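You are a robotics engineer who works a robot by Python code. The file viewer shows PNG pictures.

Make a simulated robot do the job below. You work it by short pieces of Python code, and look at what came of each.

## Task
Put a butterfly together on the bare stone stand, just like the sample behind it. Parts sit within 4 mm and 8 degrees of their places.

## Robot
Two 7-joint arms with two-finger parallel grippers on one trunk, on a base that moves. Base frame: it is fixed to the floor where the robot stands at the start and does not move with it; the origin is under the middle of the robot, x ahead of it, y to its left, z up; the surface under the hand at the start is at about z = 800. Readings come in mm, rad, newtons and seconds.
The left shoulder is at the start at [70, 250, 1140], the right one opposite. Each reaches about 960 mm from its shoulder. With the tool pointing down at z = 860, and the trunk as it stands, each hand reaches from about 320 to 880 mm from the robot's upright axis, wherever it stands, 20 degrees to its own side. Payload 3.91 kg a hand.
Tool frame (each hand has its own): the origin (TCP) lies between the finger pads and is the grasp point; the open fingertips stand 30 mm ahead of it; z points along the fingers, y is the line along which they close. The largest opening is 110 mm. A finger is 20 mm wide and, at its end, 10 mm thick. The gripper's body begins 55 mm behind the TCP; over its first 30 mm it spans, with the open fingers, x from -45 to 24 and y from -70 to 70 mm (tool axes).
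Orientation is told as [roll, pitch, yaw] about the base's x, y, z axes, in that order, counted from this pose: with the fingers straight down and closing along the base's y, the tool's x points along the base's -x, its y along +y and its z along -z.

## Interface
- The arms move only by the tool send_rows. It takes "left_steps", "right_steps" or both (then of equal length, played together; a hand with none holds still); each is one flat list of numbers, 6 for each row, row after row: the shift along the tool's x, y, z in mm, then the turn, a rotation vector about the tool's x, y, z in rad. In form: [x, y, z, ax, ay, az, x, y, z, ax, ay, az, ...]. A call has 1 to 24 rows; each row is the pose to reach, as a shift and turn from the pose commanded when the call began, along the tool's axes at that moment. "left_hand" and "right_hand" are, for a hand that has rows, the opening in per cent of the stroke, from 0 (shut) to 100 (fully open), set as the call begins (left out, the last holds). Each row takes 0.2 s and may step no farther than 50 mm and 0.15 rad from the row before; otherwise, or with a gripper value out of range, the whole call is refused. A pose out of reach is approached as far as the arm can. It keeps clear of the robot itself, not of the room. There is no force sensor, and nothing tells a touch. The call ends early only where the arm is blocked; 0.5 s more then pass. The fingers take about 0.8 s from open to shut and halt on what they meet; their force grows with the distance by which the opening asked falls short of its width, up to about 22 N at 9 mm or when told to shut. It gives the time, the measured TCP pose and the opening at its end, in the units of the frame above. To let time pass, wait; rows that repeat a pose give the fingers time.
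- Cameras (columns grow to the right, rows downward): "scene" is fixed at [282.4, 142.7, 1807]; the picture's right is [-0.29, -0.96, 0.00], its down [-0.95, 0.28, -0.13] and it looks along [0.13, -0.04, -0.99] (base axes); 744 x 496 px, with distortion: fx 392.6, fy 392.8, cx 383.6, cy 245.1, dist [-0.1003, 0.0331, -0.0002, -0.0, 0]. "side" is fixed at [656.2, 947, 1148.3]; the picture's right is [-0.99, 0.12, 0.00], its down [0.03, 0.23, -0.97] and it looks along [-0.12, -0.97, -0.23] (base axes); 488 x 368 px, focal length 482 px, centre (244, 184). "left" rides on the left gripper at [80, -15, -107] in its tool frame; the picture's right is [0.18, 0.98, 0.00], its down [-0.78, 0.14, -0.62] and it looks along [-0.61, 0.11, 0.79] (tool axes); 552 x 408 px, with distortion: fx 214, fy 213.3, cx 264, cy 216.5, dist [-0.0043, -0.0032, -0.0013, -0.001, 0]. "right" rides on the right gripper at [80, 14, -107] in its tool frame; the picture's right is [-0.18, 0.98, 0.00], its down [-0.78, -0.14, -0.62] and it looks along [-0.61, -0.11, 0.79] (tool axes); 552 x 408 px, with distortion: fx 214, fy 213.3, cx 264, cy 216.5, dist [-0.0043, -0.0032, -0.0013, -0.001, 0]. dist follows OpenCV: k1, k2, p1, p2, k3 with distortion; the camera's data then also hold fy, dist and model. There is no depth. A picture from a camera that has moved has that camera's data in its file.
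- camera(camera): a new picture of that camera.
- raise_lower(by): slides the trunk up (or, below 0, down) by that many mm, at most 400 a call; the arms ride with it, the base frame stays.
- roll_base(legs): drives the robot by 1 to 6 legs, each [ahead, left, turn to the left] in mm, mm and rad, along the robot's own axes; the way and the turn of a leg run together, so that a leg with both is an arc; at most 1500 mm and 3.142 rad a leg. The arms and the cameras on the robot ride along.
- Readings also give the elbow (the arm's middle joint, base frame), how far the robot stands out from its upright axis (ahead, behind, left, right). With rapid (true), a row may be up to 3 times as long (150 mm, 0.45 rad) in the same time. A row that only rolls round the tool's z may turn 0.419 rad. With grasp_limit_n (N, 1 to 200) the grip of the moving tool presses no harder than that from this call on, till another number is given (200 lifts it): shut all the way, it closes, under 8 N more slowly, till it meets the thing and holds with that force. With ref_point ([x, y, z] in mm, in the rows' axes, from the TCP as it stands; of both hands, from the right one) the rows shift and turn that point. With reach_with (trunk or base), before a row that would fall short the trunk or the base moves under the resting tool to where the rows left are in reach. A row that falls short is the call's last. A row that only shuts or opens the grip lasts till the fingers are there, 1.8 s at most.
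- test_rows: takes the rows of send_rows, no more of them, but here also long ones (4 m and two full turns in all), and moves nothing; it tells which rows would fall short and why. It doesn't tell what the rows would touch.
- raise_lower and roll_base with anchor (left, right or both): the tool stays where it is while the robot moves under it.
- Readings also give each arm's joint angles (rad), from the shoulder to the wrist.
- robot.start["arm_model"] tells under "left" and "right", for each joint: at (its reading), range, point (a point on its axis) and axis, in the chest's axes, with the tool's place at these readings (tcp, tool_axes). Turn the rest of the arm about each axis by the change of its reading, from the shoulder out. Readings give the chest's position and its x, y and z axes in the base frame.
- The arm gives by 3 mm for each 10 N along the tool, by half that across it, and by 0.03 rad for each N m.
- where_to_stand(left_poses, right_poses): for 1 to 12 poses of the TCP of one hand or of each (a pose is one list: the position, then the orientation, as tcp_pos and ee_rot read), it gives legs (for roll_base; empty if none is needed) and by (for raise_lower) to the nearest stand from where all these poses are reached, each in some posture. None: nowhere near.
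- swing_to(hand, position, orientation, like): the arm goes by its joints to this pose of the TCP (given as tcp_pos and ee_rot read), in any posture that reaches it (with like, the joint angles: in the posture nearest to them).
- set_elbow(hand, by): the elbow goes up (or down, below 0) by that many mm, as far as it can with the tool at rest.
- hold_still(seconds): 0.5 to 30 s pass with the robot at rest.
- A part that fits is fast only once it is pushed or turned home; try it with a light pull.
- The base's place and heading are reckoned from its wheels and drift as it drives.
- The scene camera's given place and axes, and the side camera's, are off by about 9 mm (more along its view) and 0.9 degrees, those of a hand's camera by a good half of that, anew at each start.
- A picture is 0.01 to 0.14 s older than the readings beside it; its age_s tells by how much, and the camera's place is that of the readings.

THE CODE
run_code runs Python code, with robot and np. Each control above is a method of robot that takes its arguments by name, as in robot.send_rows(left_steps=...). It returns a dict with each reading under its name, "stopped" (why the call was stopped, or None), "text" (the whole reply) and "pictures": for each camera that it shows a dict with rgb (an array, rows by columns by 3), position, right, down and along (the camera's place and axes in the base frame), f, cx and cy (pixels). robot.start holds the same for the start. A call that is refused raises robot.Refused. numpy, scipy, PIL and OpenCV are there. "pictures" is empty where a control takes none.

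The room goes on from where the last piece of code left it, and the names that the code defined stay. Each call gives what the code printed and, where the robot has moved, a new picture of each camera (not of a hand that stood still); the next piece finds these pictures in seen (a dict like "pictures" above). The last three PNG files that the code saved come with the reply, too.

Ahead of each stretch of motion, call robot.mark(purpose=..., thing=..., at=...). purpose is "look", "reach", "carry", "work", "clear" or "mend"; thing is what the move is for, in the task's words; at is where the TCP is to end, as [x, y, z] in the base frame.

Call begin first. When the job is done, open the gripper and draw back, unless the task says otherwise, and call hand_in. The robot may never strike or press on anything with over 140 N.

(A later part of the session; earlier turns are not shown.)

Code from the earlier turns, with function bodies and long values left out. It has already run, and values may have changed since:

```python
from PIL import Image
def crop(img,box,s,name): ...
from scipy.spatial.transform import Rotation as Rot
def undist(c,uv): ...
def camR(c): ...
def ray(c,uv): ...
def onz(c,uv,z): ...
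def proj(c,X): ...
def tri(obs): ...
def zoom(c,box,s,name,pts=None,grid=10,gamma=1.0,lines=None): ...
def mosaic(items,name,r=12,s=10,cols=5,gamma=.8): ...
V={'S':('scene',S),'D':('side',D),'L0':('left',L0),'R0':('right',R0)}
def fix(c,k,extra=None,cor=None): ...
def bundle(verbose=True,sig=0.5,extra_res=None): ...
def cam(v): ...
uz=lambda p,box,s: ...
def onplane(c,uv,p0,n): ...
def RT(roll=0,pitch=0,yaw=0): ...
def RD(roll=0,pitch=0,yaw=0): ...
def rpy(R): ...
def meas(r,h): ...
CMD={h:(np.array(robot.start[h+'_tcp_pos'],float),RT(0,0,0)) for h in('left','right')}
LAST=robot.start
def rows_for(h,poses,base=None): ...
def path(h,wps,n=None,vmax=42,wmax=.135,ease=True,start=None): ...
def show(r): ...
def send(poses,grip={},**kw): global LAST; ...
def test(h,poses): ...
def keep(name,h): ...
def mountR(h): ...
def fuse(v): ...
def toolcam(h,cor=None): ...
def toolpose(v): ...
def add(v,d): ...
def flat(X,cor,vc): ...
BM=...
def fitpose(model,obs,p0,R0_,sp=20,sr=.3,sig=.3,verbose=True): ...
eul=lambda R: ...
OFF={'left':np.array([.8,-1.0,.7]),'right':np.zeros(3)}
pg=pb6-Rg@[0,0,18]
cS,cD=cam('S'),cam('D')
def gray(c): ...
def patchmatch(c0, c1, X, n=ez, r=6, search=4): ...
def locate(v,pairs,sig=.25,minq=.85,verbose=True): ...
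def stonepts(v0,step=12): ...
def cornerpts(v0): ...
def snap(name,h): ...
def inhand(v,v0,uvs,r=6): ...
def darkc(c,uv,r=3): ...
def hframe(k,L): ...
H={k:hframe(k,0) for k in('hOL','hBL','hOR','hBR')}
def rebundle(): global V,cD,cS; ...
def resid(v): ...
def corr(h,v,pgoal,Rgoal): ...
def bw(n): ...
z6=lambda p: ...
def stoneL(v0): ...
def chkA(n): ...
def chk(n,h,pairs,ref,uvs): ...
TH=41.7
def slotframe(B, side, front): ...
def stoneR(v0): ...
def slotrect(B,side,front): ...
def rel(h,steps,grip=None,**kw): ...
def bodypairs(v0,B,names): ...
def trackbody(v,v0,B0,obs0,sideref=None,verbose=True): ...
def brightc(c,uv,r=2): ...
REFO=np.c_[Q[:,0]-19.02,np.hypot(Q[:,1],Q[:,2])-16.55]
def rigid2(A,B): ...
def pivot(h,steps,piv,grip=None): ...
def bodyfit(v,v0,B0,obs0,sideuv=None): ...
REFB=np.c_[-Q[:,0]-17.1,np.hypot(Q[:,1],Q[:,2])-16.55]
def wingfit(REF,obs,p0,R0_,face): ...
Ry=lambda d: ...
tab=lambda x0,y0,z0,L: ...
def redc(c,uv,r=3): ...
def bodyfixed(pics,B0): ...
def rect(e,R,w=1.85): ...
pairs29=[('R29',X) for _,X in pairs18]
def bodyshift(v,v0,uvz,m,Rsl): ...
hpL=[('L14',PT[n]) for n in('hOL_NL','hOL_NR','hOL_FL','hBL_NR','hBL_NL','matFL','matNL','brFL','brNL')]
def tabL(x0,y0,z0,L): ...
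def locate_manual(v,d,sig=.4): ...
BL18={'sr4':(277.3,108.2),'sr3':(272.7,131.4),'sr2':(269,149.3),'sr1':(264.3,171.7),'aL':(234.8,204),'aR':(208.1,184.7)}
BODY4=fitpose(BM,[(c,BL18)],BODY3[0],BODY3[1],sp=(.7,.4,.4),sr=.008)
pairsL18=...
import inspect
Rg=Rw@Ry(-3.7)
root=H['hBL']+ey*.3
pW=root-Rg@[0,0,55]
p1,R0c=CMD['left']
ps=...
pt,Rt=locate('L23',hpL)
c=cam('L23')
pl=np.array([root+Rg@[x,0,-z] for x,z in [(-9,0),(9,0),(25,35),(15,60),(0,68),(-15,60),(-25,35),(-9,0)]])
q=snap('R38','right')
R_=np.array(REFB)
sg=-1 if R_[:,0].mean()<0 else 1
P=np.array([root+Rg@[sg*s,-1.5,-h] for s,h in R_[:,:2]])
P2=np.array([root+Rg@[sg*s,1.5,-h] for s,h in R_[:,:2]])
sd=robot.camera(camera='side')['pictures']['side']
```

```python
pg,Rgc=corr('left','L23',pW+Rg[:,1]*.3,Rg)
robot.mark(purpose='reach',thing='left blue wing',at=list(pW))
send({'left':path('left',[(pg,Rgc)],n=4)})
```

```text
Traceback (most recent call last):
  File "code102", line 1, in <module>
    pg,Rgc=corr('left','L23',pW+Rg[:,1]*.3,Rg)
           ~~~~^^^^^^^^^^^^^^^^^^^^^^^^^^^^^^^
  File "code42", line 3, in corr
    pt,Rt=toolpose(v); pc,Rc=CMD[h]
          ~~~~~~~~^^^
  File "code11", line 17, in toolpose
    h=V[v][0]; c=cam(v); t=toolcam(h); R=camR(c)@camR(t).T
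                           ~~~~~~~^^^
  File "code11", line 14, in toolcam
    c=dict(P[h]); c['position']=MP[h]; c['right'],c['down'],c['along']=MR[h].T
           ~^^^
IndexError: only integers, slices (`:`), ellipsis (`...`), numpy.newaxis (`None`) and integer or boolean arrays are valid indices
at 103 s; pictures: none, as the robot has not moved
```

```python
P=robot.start['pictures']
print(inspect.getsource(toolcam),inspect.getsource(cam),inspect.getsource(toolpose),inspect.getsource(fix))
print(toolpose('L23')[0])
assert np.linalg.norm(toolpose('L23')[0]-[477.92,366.253,949.271])<.05
pg,Rgc=corr('left','L23',pW+Rg[:,1]*.3,Rg)
print(pg)
robot.mark(purpose='reach',thing='left blue wing',at=list(pW))
send({'left':path('left',[(pg,Rgc)],n=4)})
```

```text
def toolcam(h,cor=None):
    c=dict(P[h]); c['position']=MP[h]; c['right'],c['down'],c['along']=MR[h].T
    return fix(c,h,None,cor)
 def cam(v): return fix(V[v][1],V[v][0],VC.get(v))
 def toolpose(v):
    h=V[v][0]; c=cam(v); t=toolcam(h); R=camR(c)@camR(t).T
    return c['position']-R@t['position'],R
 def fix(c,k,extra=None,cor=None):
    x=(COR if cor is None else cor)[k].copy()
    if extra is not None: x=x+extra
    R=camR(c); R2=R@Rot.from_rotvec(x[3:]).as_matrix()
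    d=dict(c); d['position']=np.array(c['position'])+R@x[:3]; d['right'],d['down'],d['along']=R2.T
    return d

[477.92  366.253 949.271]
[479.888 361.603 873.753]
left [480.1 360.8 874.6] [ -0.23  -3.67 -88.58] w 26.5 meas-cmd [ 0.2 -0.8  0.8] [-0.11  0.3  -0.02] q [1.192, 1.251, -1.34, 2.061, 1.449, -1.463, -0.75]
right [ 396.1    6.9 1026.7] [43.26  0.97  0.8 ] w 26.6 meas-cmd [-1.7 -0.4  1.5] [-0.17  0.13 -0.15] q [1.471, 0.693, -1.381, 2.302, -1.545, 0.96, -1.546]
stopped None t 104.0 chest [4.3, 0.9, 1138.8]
at 104 s; pictures: scene, left, side
```

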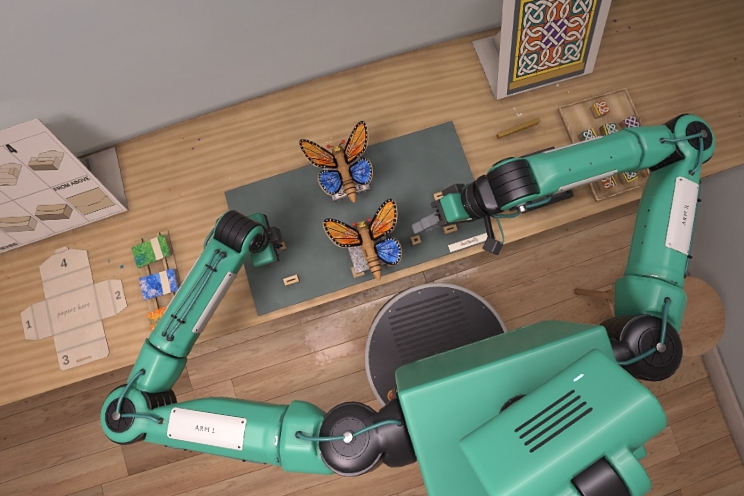

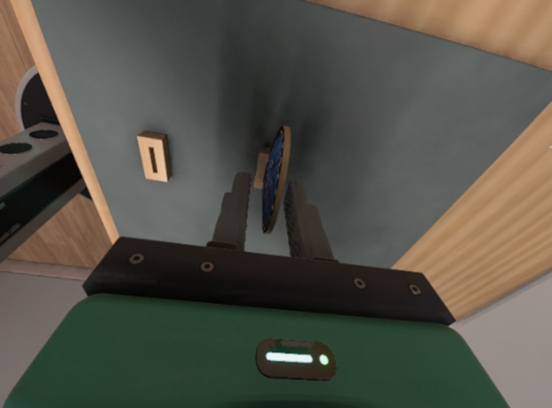

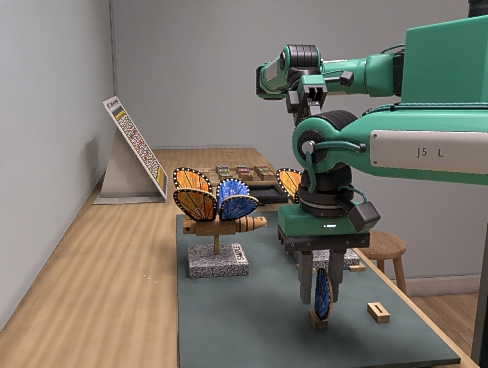

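```python
keep('L24','left');fuse('L24')
prs=hpL+[('L23',X) for _,X in hpL[:5]]
pt,Rt=locate('L24',prs)
print(pt,Rot.from_matrix(Rg.T@Rt).as_rotvec()*57.3,'true-cmd',pt-CMD['left'][0])
print('root in tool',Rt.T@(root-pt))
c=cam('L24')
Pa=np.array([root+Rg@[s,-1.5,-h] for s,h in R_[:,:2]])
Pb=np.array([root+Rg@[s,1.5,-h] for s,h in R_[:,:2]])
zoom(c,(225,110,325,245),7,'a.png',pts=proj(c,np.r_[Pa,Pb,np.array([X for _,X in hpL[3:5]])]),gamma=.6)
# previous orange grip in same view for comparison
tl=toolcam('left')
pts=np.array([[s,y,55-h] for s,h in R_[:,:2] for y in(-1.53,1.53)])
zoom(c,(225,110,325,245),7,'b.png',pts=proj(tl,pts),gamma=.6)
print('L15 root', toolpose('L15')[1].T@(H['hOL']-toolpose('L15')[0]),'L16',toolpose('L16')[1].T@(H['hOL']-toolpose('L16')[0]))
```

```text
L24 mount [  79.722  -13.684 -104.659] [[0.1779, 0.984, -0.0029], [-0.7761, 0.1385, -0.6152], [-0.605, 0.1117, 0.7884]] 0.041
locate L24 7 of 14 rms 0.23 [-0.006 -0.033 -0.585  0.001  0.     0.002]
[480.823 361.217 873.702] [0.05  0.168 0.   ] true-cmd [ 0.935 -0.386 -0.051]
root in tool [ 0.429 -1.152 54.576]
L15 root [ 1.284  0.772 57.473] L16 [ 1.244 -0.112 57.932]
at 104 s; pictures: a.png, b.png
```

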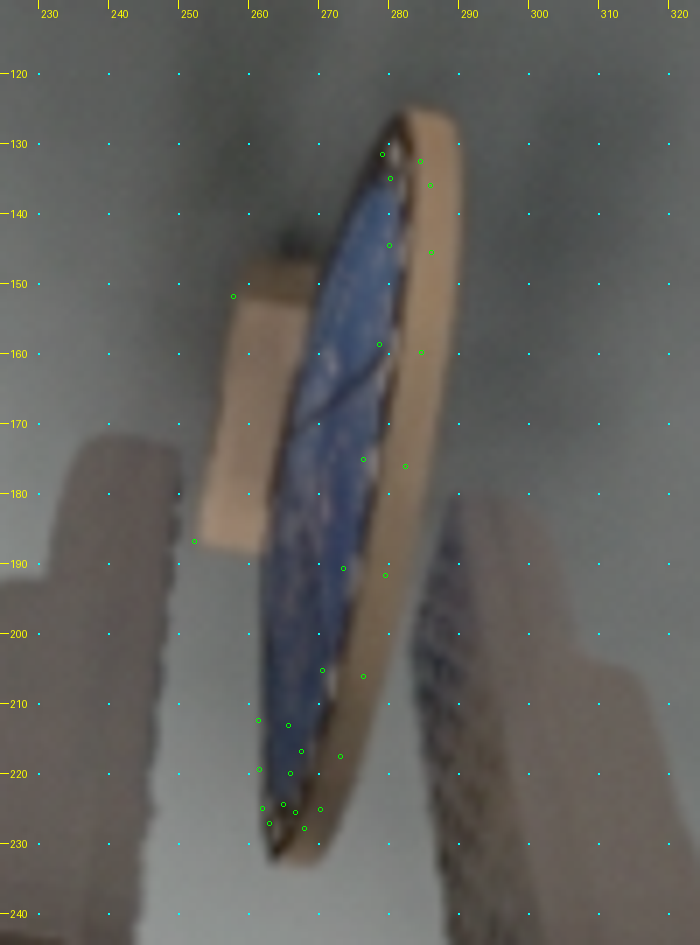

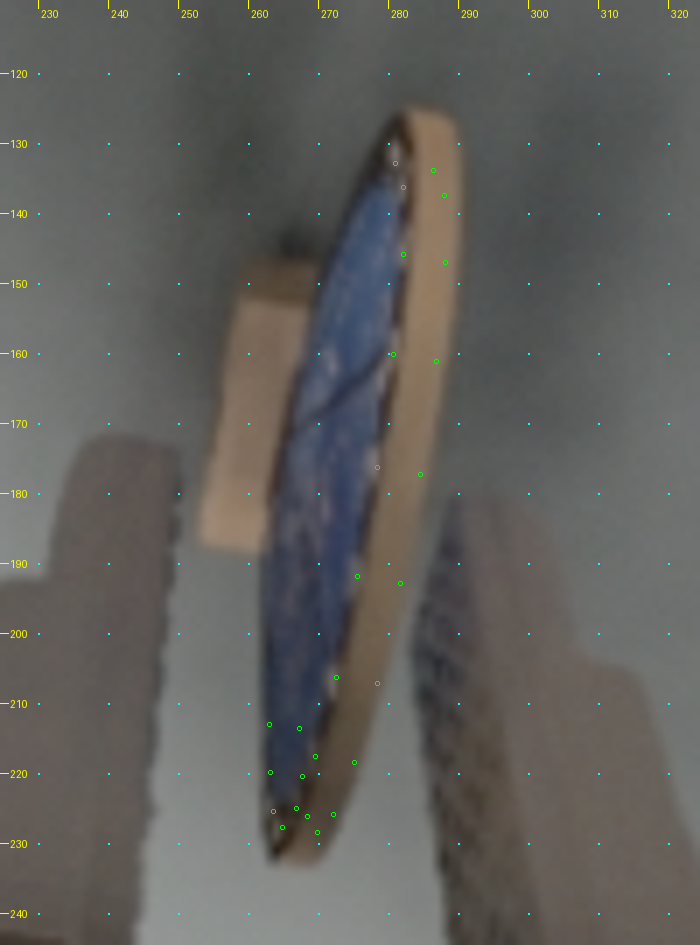

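```python
rel('left',[(0,-.6,0)]*3,0)
snap('L25','left')
print(LAST['left_width'] if 'left_width' in LAST else [k for k in LAST])
pt,Rt=locate('L25',hpL+[('L24',X) for _,X in hpL[:5]])
print('root in tool',Rt.T@(root-pt))
zoom(cam('L25'),(225,110,325,245),7,'a.png',pts=proj(tl,pts),gamma=.6)
```

```text
left [480.3 361.3 875.2] [ -0.23  -3.78 -88.58] w 2.4 meas-cmd [ 1.  -0.3  1.4] [-0.23  0.3  -0.02] q [1.192, 1.253, -1.339, 2.063, 1.45, -1.463, -0.75]
right [ 396.1    6.8 1026.6] [43.26  0.97  0.8 ] w 26.6 meas-cmd [-1.7 -0.5  1.4] [-0.17  0.13 -0.15] q [1.471, 0.693, -1.381, 2.302, -1.545, 0.96, -1.546]
stopped None t 105.0 chest [4.3, 0.9, 1138.8]
['stopped', 'text', 'clock', 'left_tcp_pos', 'left_ee_rot', 'left_gripper_width', 'left_joint angles', 'left_elbow', 'right_tcp_pos', 'right_ee_rot', 'right_gripper_width', 'right_joint angles', 'right_elbow', "left joints allow a turn about the tool's z of", 'trunk travel left (down, up)', 'robot x, y, heading', 'stands out', 'chest position', 'chest axes', 'pictures']
locate L25 5 of 14 rms 0.23 [-0.317 -0.023 -0.096  0.001 -0.    -0.   ]
root in tool [ 0.16  -0.778 55.418]
at 105 s; pictures: scene, left, side, a.png
```

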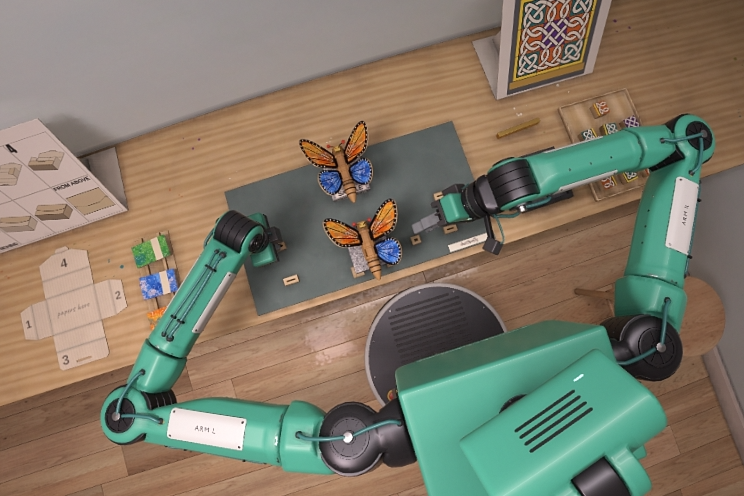

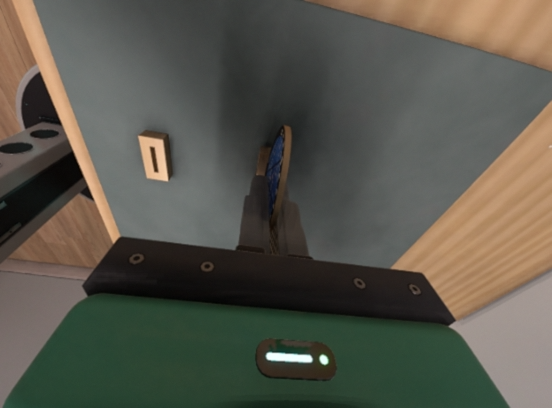

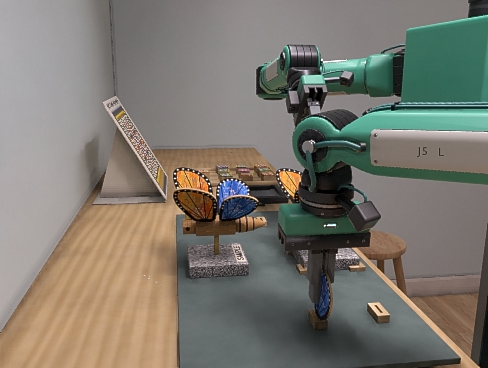

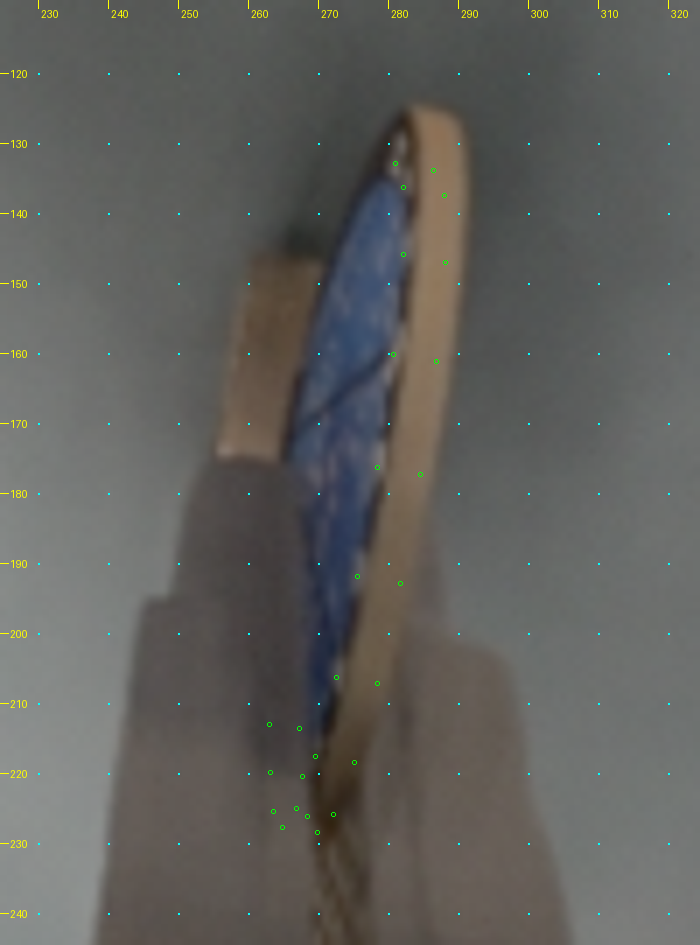

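```python
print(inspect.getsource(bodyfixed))
print(BODY4[0],Rot.from_matrix(BODY4[1]).as_euler('xyz',degrees=True))
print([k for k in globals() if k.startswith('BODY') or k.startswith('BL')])
for k in [k for k in globals() if k.startswith('BODY')]:
    B=globals()[k]
    try: print(k,B[0],Rot.from_matrix(B[1]).as_euler('xyz',degrees=True))
    except Exception as e: print(k,'?')
print(BM, TH)
print(BL18)
pics={n:robot.camera(camera=n)['pictures'][n] for n in ['scene','side']}
try:
    B=bodyfixed(pics,BODY4); print(B[0],Rot.from_matrix(B[1]).as_euler('xyz',degrees=True))
except Exception as e: print(e)
```

```text
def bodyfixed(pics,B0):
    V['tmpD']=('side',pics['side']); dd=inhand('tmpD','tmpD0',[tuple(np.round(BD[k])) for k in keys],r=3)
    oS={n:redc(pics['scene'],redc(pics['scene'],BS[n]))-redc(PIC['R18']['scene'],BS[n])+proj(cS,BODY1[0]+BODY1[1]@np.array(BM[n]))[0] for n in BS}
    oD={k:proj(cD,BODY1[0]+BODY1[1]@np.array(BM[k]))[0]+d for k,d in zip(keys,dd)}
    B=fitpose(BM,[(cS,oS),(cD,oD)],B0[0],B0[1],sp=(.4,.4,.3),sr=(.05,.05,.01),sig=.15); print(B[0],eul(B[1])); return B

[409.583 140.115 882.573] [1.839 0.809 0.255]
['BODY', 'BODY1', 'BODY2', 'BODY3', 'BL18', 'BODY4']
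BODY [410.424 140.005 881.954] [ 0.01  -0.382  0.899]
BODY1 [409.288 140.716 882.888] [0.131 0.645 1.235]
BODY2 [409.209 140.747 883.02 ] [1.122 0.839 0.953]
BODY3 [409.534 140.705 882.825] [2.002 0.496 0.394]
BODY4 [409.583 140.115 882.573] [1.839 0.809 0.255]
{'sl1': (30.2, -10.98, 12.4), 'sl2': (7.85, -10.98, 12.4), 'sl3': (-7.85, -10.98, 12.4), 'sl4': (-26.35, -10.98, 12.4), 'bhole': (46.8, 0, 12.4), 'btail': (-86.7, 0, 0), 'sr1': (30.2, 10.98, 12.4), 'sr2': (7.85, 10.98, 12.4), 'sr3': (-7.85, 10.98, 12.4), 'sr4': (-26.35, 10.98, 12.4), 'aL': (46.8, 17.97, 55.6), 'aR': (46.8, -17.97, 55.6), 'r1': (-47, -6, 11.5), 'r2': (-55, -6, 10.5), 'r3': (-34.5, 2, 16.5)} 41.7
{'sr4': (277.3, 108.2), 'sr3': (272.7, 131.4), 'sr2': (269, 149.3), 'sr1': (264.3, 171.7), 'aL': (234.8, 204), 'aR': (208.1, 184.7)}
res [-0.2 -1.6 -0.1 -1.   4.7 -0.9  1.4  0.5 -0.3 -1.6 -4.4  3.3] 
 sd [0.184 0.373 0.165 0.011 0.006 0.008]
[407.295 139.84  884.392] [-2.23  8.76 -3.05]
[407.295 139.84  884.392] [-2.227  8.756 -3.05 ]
at 105 s; pictures: none, as the robot has not moved
```

```python
B5=(BODY4[0]+[0,.3,0],Rot.from_euler('xyz',[1.0,.8,.26],degrees=True).as_matrix())
m,Rsl=slotframe(B5,1,False); Rsl=Rsl@Rot.from_rotvec(np.radians([.6,0,0])).as_matrix()
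print(m,eul(Rsl),eul(slotframe(B5,1,False)[1]))
tip=np.array([.3,0.,66.])
ph=m-Rsl@(tip+[0,0,13])-np.array([-.5,-.2,.5])
print(ph)
p0,R0c=CMD['left']
lift=[(p0+R0c@[0,0,-d],R0c) for d in (3,8,15,27,48)]
rest=path('left',[(p0+R0c@[0,0,-78]+[-8,-2,0],R0c),([405,325,975],RD(-10,0,-62)),([387,268,986],RD(-28,0,-22)),(ph-Rsl@[-1,0,18],Rsl),(ph,Rsl)],start=lift[-1])
for p,R in lift+rest:
    w=np.array([p+R@[s,0,55.4-h] for s,h in [(-9,-10.5),(-14,45),(-9,70),(49,45)]])
    print(p.round(1),eul(R).round(0),w.round(0).tolist())
print(len(lift+rest))
test('left',lift+rest)
```

```text
[392.613 151.069 895.42 ] [-138.7    -0.8  -179.74] [-139.3    -0.8  -179.74]
[394.005 203.414 954.26 ]
[479.3 361.8 876.7] [180.   4.  91.] [[480.0, 349.0, 812.0], [480.0, 347.0, 867.0], [479.0, 354.0, 892.0], [478.0, 410.0, 863.0]]
[479.3 362.1 881.7] [180.   4.  91.] [[480.0, 349.0, 817.0], [480.0, 347.0, 872.0], [479.0, 354.0, 897.0], [478.0, 410.0, 868.0]]
[479.2 362.5 888.7] [180.   4.  91.] [[480.0, 349.0, 824.0], [480.0, 348.0, 879.0], [479.0, 354.0, 904.0], [478.0, 411.0, 875.0]]
[479.2 363.3 900.7] [180.   4.  91.] [[480.0, 350.0, 835.0], [480.0, 349.0, 891.0], [479.0, 355.0, 916.0], [478.0, 412.0, 887.0]]
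[479.2 364.6 921.7] [180.   4.  91.] [[480.0, 351.0, 856.0], [480.0, 350.0, 912.0], [479.0, 356.0, 937.0], [478.0, 413.0, 908.0]]
[472.9 364.5 948.3] [180.   4.  91.] [[473.0, 351.0, 883.0], [473.0, 350.0, 939.0], [473.0, 356.0, 963.0], [472.0, 413.0, 935.0]]
[456.7 360.6 960.8] [-178.    3.   98.] [[456.0, 348.0, 896.0], [458.0, 346.0, 951.0], [458.0, 353.0, 976.0], [450.0, 408.0, 948.0]]
[434.9 349.5 967.9] [-175.    2.  105.] [[432.0, 337.0, 903.0], [438.0, 335.0, 958.0], [438.0, 342.0, 983.0], [422.0, 396.0, 955.0]]
[415.  335.6 972.2] [-172.    1.  112.] [[411.0, 323.0, 907.0], [419.0, 322.0, 962.0], [420.0, 328.0, 987.0], [396.0, 380.0, 961.0]]
[404.3 323.6 975.4] [-170.    0.  119.] [[398.0, 310.0, 911.0], [409.0, 310.0, 965.0], [411.0, 317.0, 990.0], [379.0, 366.0, 965.0]]
[399.1 313.9 978.3] [-167.    1.  126.] [[393.0, 297.0, 914.0], [405.0, 301.0, 968.0], [407.0, 309.0, 993.0], [369.0, 352.0, 967.0]]
[394.7 304.7 981. ] [-163.    1.  133.] [[388.0, 284.0, 918.0], [402.0, 292.0, 971.0], [404.0, 301.0, 995.0], [359.0, 338.0, 970.0]]
[391.1 295.5 983.2] [-160.    2.  140.] [[385.0, 271.0, 922.0], [400.0, 284.0, 974.0], [401.0, 294.0, 997.0], [352.0, 324.0, 972.0]]
[388.6 285.8 984.9] [-157.    1.  147.] [[383.0, 259.0, 924.0], [398.0, 275.0, 976.0], [399.0, 286.0, 999.0], [346.0, 309.0, 974.0]]
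[387.2 275.1 985.8] [-154.    1.  154.] [[383.0, 245.0, 927.0], [398.0, 265.0, 977.0], [398.0, 277.0, 999.0], [341.0, 293.0, 976.0]]
[387.2 263.1 985.8] [-150.    0.  161.] [[385.0, 229.0, 928.0], [399.0, 254.0, 977.0], [398.0, 267.0, 999.0], [339.0, 275.0, 977.0]]
[388.6 249.9 983.1] [-147.    0.  167.] [[390.0, 212.0, 928.0], [401.0, 241.0, 975.0], [399.0, 256.0, 995.0], [340.0, 255.0, 974.0]]
[390.9 234.5 977.2] [-143.   -0.  174.] [[395.0, 194.0, 925.0], [404.0, 227.0, 969.0], [401.0, 242.0, 989.0], [341.0, 234.0, 969.0]]
[393.1 215.6 968. ] [-139.   -1. -180.] [[402.0, 172.0, 918.0], [407.0, 209.0, 960.0], [402.0, 225.0, 979.0], [344.0, 209.0, 961.0]]
[394.  203.4 954.3] [-139.   -1. -180.] [[403.0, 160.0, 905.0], [408.0, 197.0, 946.0], [403.0, 213.0, 965.0], [345.0, 196.0, 947.0]]
20
every row is in reach
at 105 s; pictures: scene, side
```

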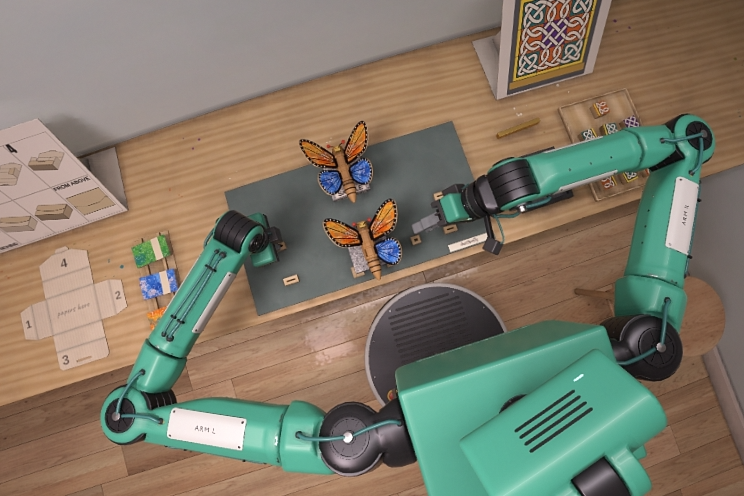

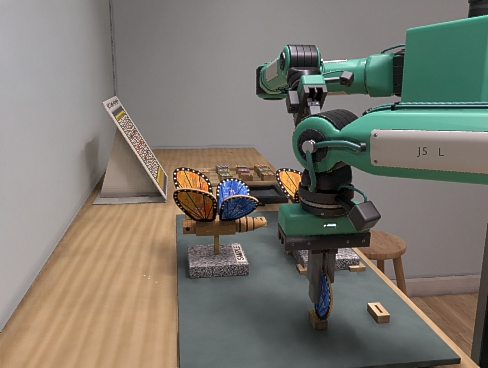

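```python
robot.mark(purpose='carry',thing='left blue wing',at=list(ph))
send({'left':lift+rest})
```

```text
left [394.2 202.9 954.1] [-41.42   1.03   0.52] w 2.4 meas-cmd [ 0.2 -0.5 -0.2] [-0.13  0.23  0.26] q [1.206, 1.319, -1.309, 2.351, 1.878, -0.976, 0.895]
right [ 396.1    6.8 1026.1] [43.26  0.97  0.8 ] w 26.6 meas-cmd [-1.7 -0.5  0.9] [-0.17  0.13 -0.15] q [1.471, 0.693, -1.381, 2.302, -1.546, 0.96, -1.546]
stopped None t 109.5 chest [4.1, 0.8, 1138.6]
at 109 s; pictures: scene, left, side
```

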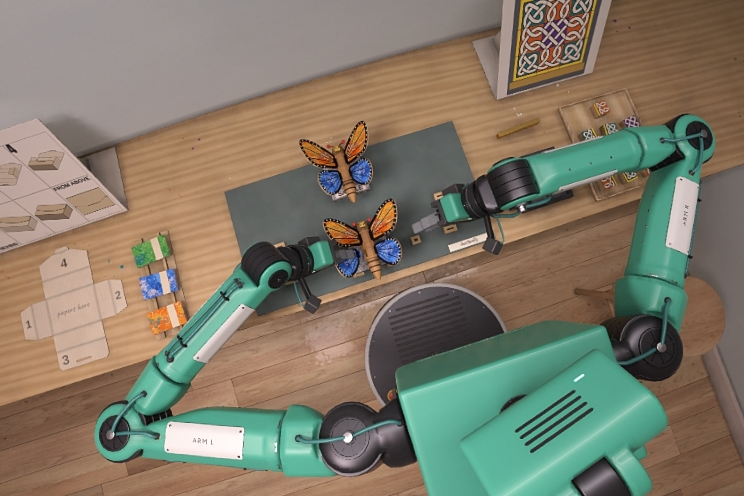

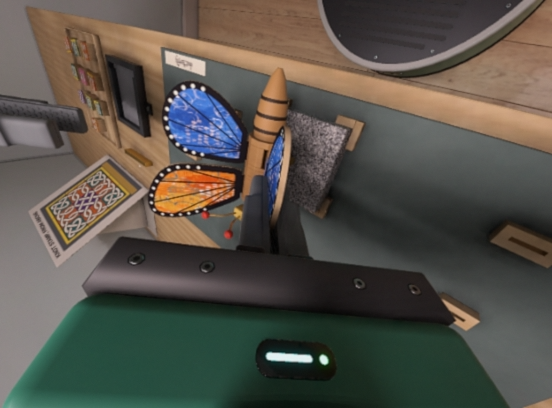

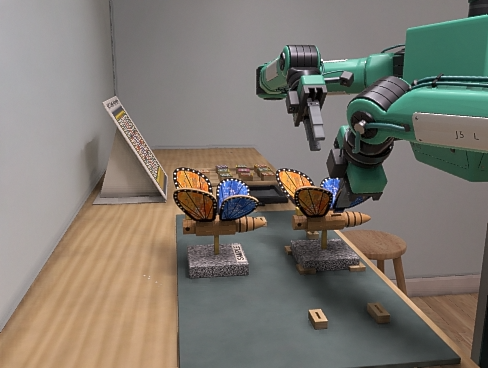

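```python
keep('L26','left');fuse('L26')
pt,Rt=locate('L26',pairsL18)
print(pt,eul(Rt),'true-cmd',pt-CMD['left'][0])
print('in hand',inhand('L26','L25',[(281,131),(281,160),(275,191),(286,128)]))
c=cam('L26')
print('mouth in tool',Rt.T@(m-pt), np.degrees(Rot.from_matrix(Rt.T@Rsl).as_rotvec()))
tb=tabL(.2,-.2,66,8.9)
zoom(c,(235,105,305,195),11,'a.png',lines=[proj(c,slotrect(B5,1,False)),proj(tl,tb)],gamma=.7)
zoom(c,(235,105,305,195),11,'b.png',gamma=.7)
q=snap('R39','right')
TB=pt+np.array([[.2+8.9,-1.7,54],[.2+8.9,-1.7,66],[.2-8.9,-1.7,66],[.2-8.9,-1.7,54]])@Rt.T
i1=zoom(cam('R39'),(250,90,370,190),7,None,lines=[proj(cam('R39'),TB),proj(cam('R39'),slotrect(B5,1,False))],gamma=.8)
sd=robot.camera(camera='side')['pictures']['side']
i2=zoom(sd,(310,180,380,240),11,None,lines=[proj(cD,TB),proj(cD,slotrect(B5,1,False))],gamma=.7)
Wd=Image.new('RGB',(i1.width+i2.width,700));Wd.paste(i1,(0,0));Wd.paste(i2,(i1.width,0));Wd.save('c.png')
```

```text
L26 mount [  78.278  -13.57  -107.261] [[0.1773, 0.9841, -0.0033], [-0.7764, 0.1378, -0.615], [-0.6048, 0.1116, 0.7885]] 0.051
locate L26 22 of 35 rms 0.11 [ 0.537 -0.077 -0.215  0.001 -0.    -0.001]
[394.483 203.917 953.289] [-138.65   -1.11 -179.62] true-cmd [ 0.479  0.503 -0.971]
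in hand [[0.23, 1.19], [-0.1, 0.28], [-0.13, 0.0], [-0.15, 1.39]]
mouth in tool [ 1.098 -1.413 78.371] [-0.05  -0.155  0.299]
at 109 s; pictures: a.png, b.png, c.png
```

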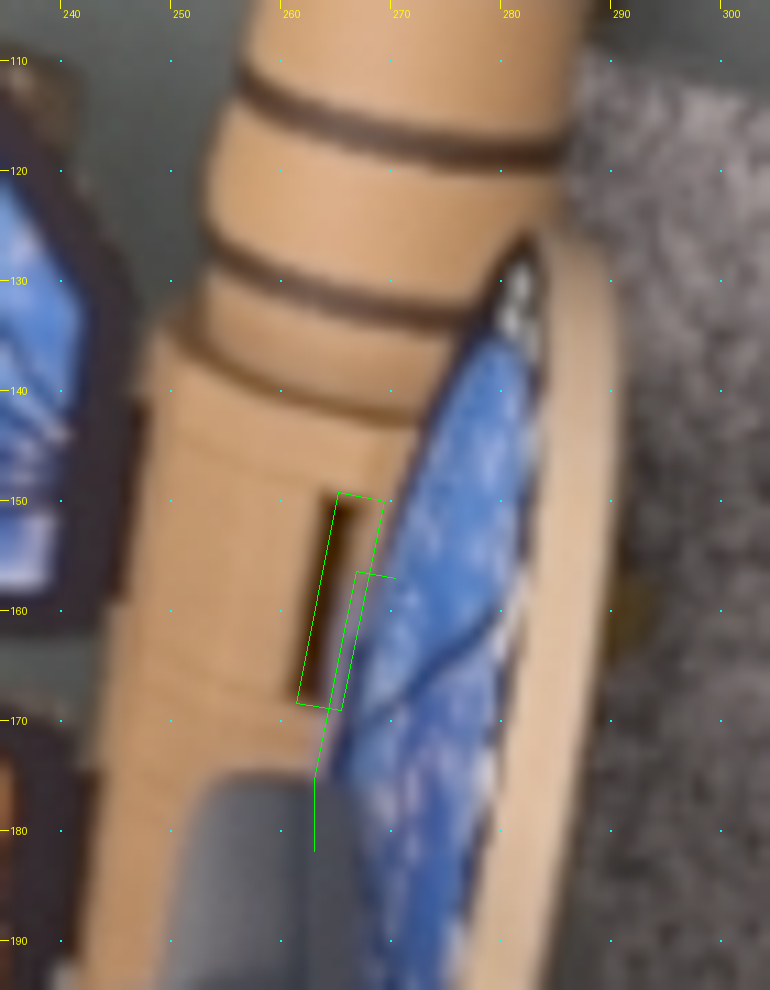

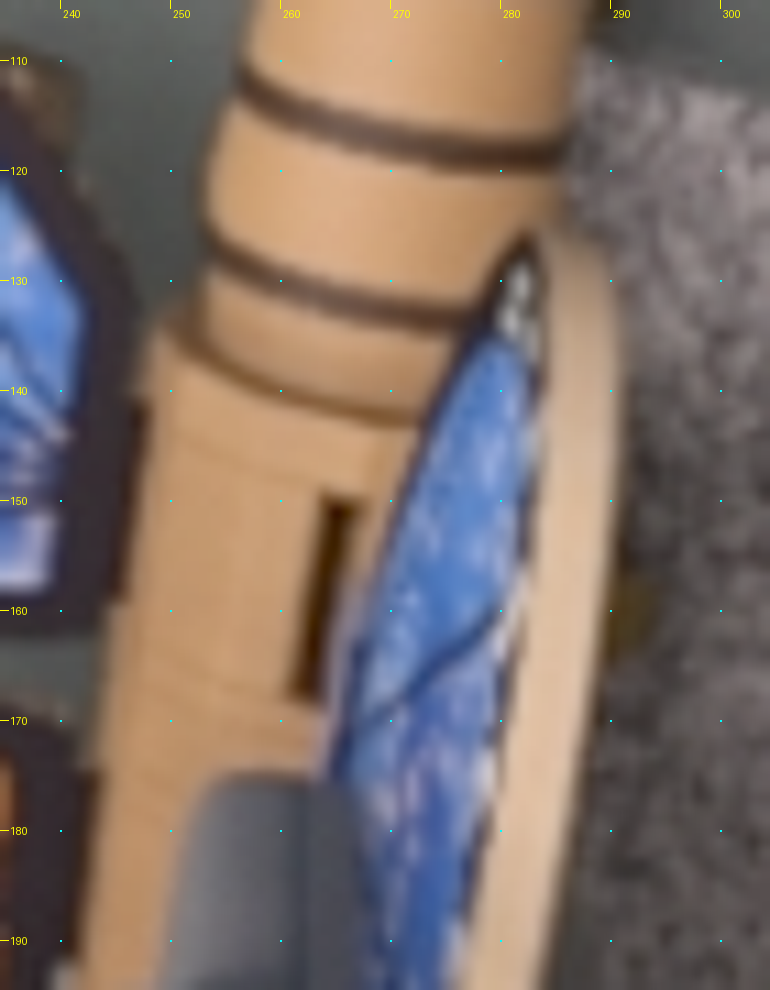

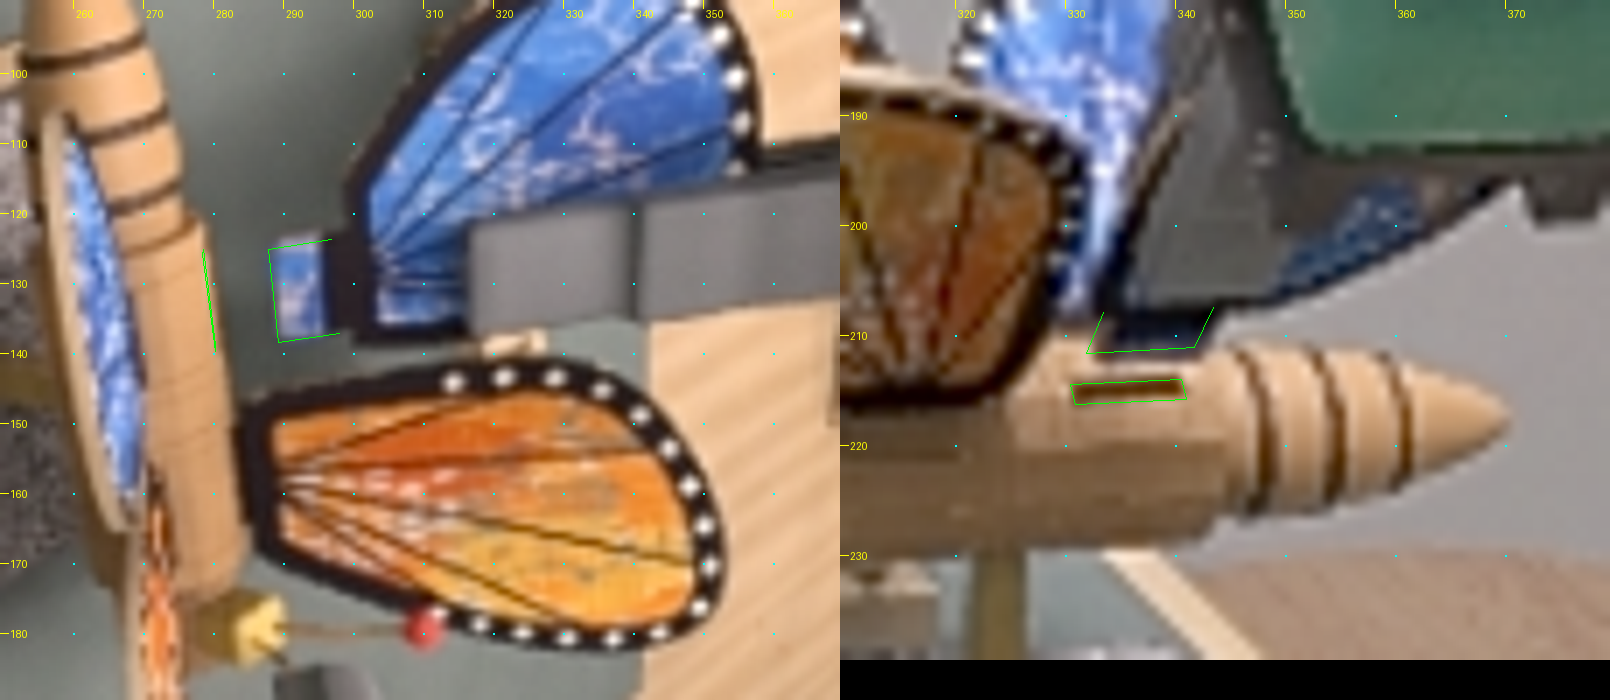

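```python
locate('R39',pairs29)
c=cam('L26')
i1=zoom(c,(255,143,277,175),28,None,gamma=.8,grid=2)
i2=zoom(cam('R39'),(276,115,308,147),28,None,gamma=.8,grid=2)
Wd=Image.new('RGB',(i1.width+i2.width,896));Wd.paste(i1,(0,0));Wd.paste(i2,(i1.width,0));Wd.save('a.png')
zoom(cam('R39'),(290,55,370,145),10,'b.png',gamma=.8)
zoom(c,(195,60,300,245),5,'c.png',gamma=.8,pts=proj(c,np.array([B5[0]+B5[1]@np.array(BM[k]) for k in('aL','aR','btail','sr4','sr3')])))
```

```text
locate R39 18 of 44 rms 0.16 [-0.009 -0.327  0.117 -0.    -0.001  0.   ]
at 109 s; pictures: a.png, b.png, c.png
```

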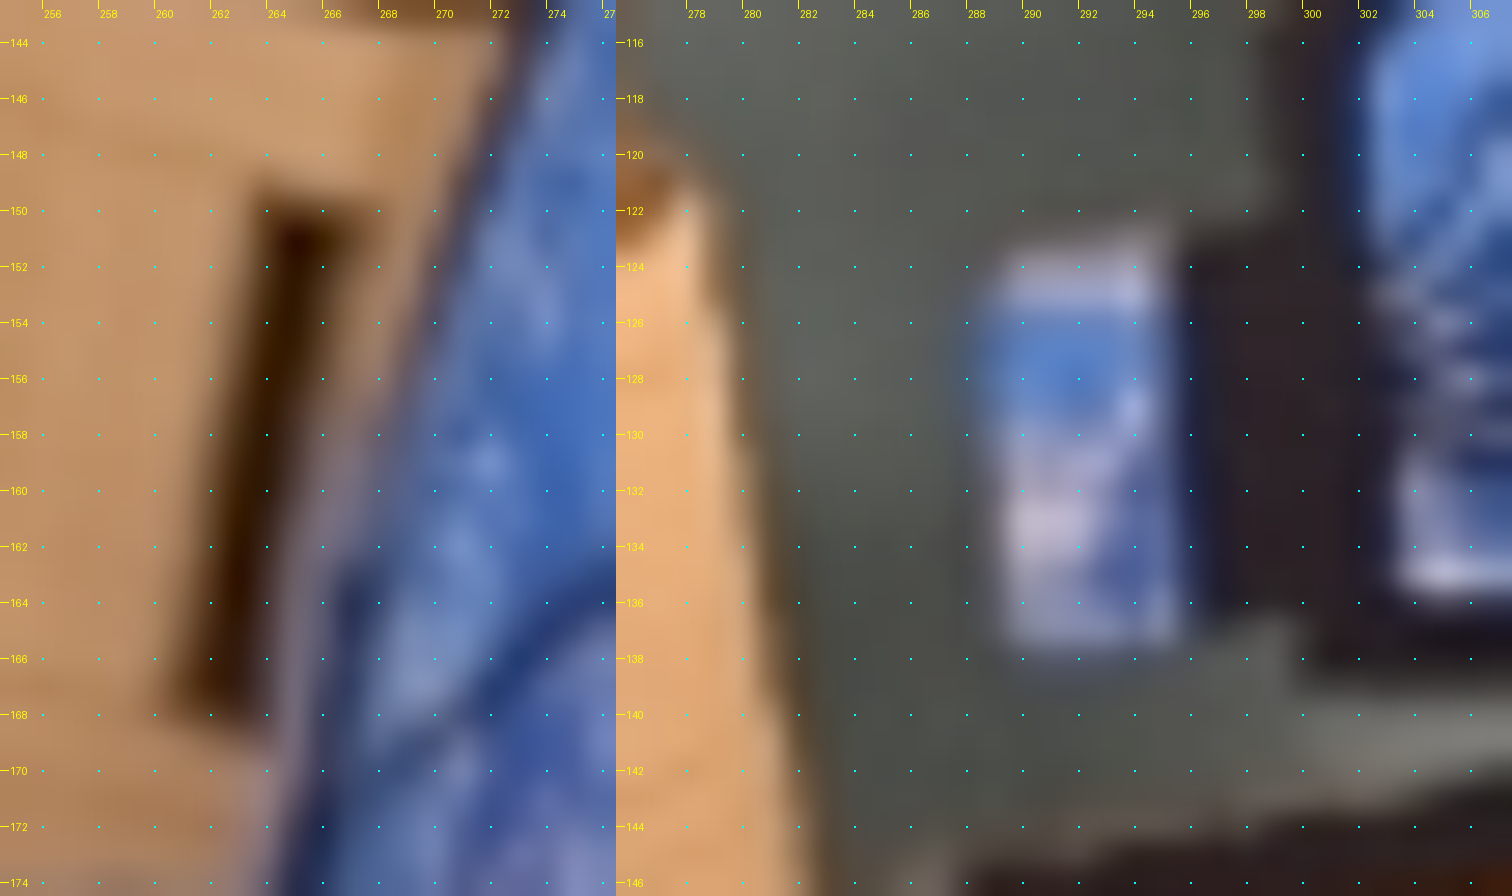

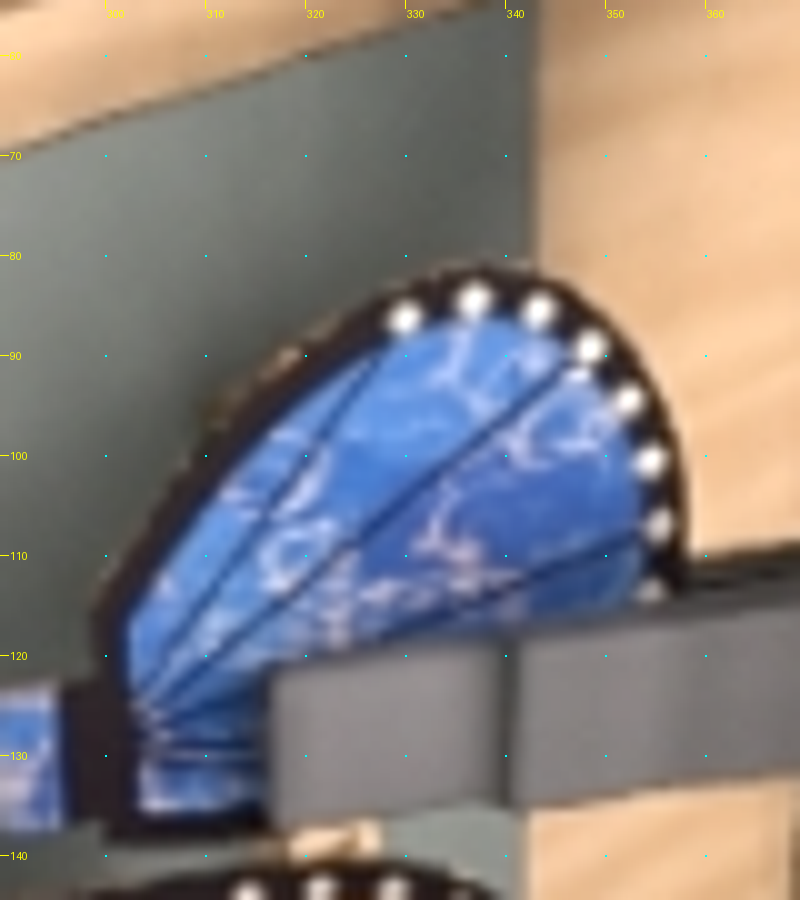

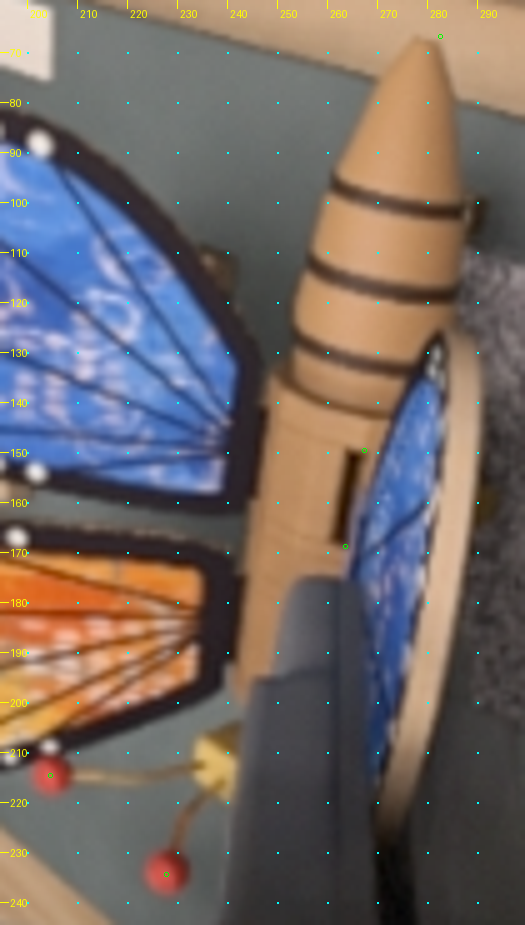

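```python
c=cam('L26')
o={'sr4':(265.5,149.6),'sr3':(262.2,168.6),'aL':tuple(redc(V['L26'][1],(227.7,234))),'aR':tuple(redc(V['L26'][1],(204.5,214.5))),'btail':(279.8,66.6)}
print(o)
# how the tail fitted in earlier left view
c18=cam('L18'); print('tail in L18 pred',proj(c18,BODY4[0]+BODY4[1]@np.array(BM['btail'])))
cr=cam('R39')
o2={'aL':tuple(redc(V['R39'][1],(310,179))),'btail':(257.3,76.6)}
print('R39 pred',proj(cr,np.array([B5[0]+B5[1]@np.array(BM[k]) for k in('aL','btail')])),o2)
B6=fitpose(BM,[(c,o),(cr,o2)],B5[0],B5[1],sp=(.6,.6,.4),sr=(.03,.02,.03),sig=.35)
print(B6[0],eul(B6[1]))
m,Rsl=slotframe(B6,1,False); Rsl=Rsl@Rot.from_rotvec(np.radians([.6,0,0])).as_matrix()
print('mouth in tool',Rt.T@(m-pt), np.degrees(Rot.from_matrix(Rt.T@Rsl).as_rotvec()))
# wing dots in the tool frame
uv=[(330,86.2),(337,84.5),(343.4,85.5),(348.6,89.1),(352.3,94.4),(354.4,100.5),(355.3,106.8)]
D=np.array([Rt.T@(onplane(cr,brightc(V['R39'][1],u),pt+Rt@[0,-1.7,0],Rt[:,1])[0]-pt) for u in uv])
A=np.array(REFB)[::-1][:7]
print(D.round(1))
print(rigid2(np.c_[A[:,0],-A[:,1]],D[:,[0,2]]))
for u in [(288.2,123.9),(289.5,138.0),(295.4,122.6),(296,137.3)]:
    print(u,(Rt.T@(onplane(cr,u,pt+Rt@[0,-1.7,0],Rt[:,1])[0]-pt)).round(2))
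for u in [(316.2,121),(316.8,136.8),(340.3,118.3),(340.7,134.7)]:
    print('finger',u,(Rt.T@(onplane(cr,u,pt+Rt@[0,-11.3,0],Rt[:,1])[0]-pt)).round(2))
i1=zoom(cr,(245,66,275,96),14,None,gamma=.8,pts=proj(cr,B6[0]+B6[1]@np.array(BM['btail'])))
i2=zoom(c,(265,56,295,86),14,None,gamma=.8,pts=proj(c,B6[0]+B6[1]@np.array(BM['btail'])))
i3=zoom(sd,(322,200,378,230),14,None,lines=[proj(cD,slotrect(B6,1,False))],pts=proj(cD,B6[0]+B6[1]@np.array(BM['btail'])),gamma=.7)
Wd=Image.new('RGB',(840+784,420));Wd.paste(i1,(0,0));Wd.paste(i2,(420,0));Wd.paste(i3,(840,0));Wd.save('a.png')
```

```text
{'sr4': (265.5, 149.6), 'sr3': (262.2, 168.6), 'aL': (np.float64(227.3997808219178), np.float64(234.27123287671233)), 'aR': (np.float64(204.4526454078586), np.float64(214.62295473545922)), 'btail': (279.8, 66.6)}
tail in L18 pred [[295.465   8.603]]
R39 pred [[310.409 179.49 ]
 [257.78   75.215]] {'aL': (np.float64(310.27150259067355), np.float64(179.48911917098445)), 'btail': (257.3, 76.6)}
res [ 0.4 -0.1  0.2  0.1 -0.2  0.1 -0.   0.4 -0.1  0.1 -0.1  0.5 -0.4 -0.7] 
 sd [0.143 0.358 0.19  0.011 0.004 0.005]
[409.927 139.734 882.752] [1.83 1.17 1.21]
mouth in tool [ 0.854 -2.569 78.792] [-0.857 -0.496 -0.666]
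[[ 45.4  -1.7  12. ]
 [ 45.9  -1.7   4.2]
 [ 43.7  -1.7  -3.1]
 [ 38.9  -1.7  -9.1]
 [ 32.4  -1.7 -13.3]
 [ 25.6  -1.7 -16.8]
 [ 18.2  -1.7 -18.5]]
(np.float64(-0.005879855006070297), array([ 0.984, 53.922]), np.float64(0.5755369110939181))
(288.2, 123.9) [10.72 -1.7  65.45]
(289.5, 138.0) [-7.93 -1.7  65.67]
(295.4, 122.6) [10.94 -1.7  55.94]
(296, 137.3) [-8.26 -1.7  56.8 ]
finger (316.2, 121) [ 11.45 -11.3   30.04]
finger (316.8, 136.8) [ -8.4  -11.3   29.85]
finger (340.3, 118.3) [ 10.23 -11.3    0.87]
finger (340.7, 134.7) [-10.07 -11.3   -0.34]
at 109 s; pictures: a.png
```

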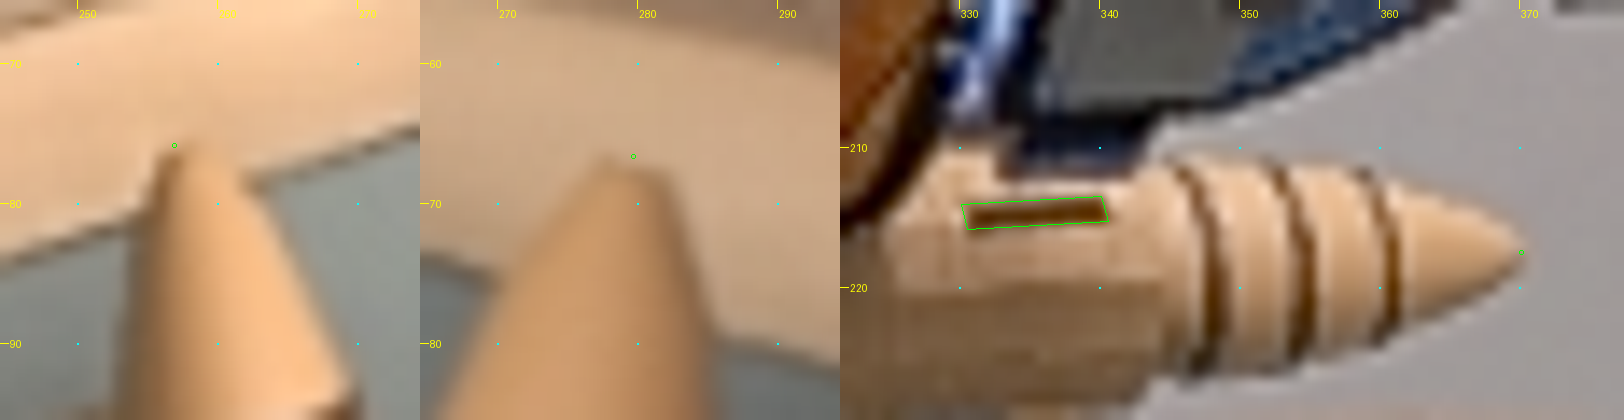

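```python
tip=np.array([.8,-.2,65.5])
Rgoal=Rt@Rot.from_rotvec(np.radians([-.55,-.5,-.65])).as_matrix()
pgoal=m-Rgoal@(tip+[0,0,2.2])
pg,Rgc=corr('left','L26',pgoal,Rgoal)
print(CMD['left'][1].T@(pg-CMD['left'][0]))
robot.mark(purpose='carry',thing='left blue wing',at=list(pgoal))
p0,R0c=CMD['left']
send({'left':[(pg-Rgc@[0,0,5],Rgc),(pg-Rgc@[0,0,1],Rgc),(pg,Rgc)]})
```

```text
[ 0.658 -3.026 11.084]
left [393.9 192.2 948.6] [-40.79   0.92   0.92] w 2.4 meas-cmd [ 0.6 -1.6  0.7] [-0.06  0.06 -0.16] q [1.201, 1.293, -1.318, 2.361, 1.827, -0.963, 0.949]
right [ 396.1    6.7 1026.6] [43.26  0.97  0.8 ] w 26.6 meas-cmd [-1.7 -0.6  1.4] [-0.17  0.13 -0.15] q [1.471, 0.693, -1.381, 2.3, -1.545, 0.96, -1.546]
stopped None t 110.4 chest [4.1, 0.7, 1138.7]
at 110 s; pictures: scene, left, side
```

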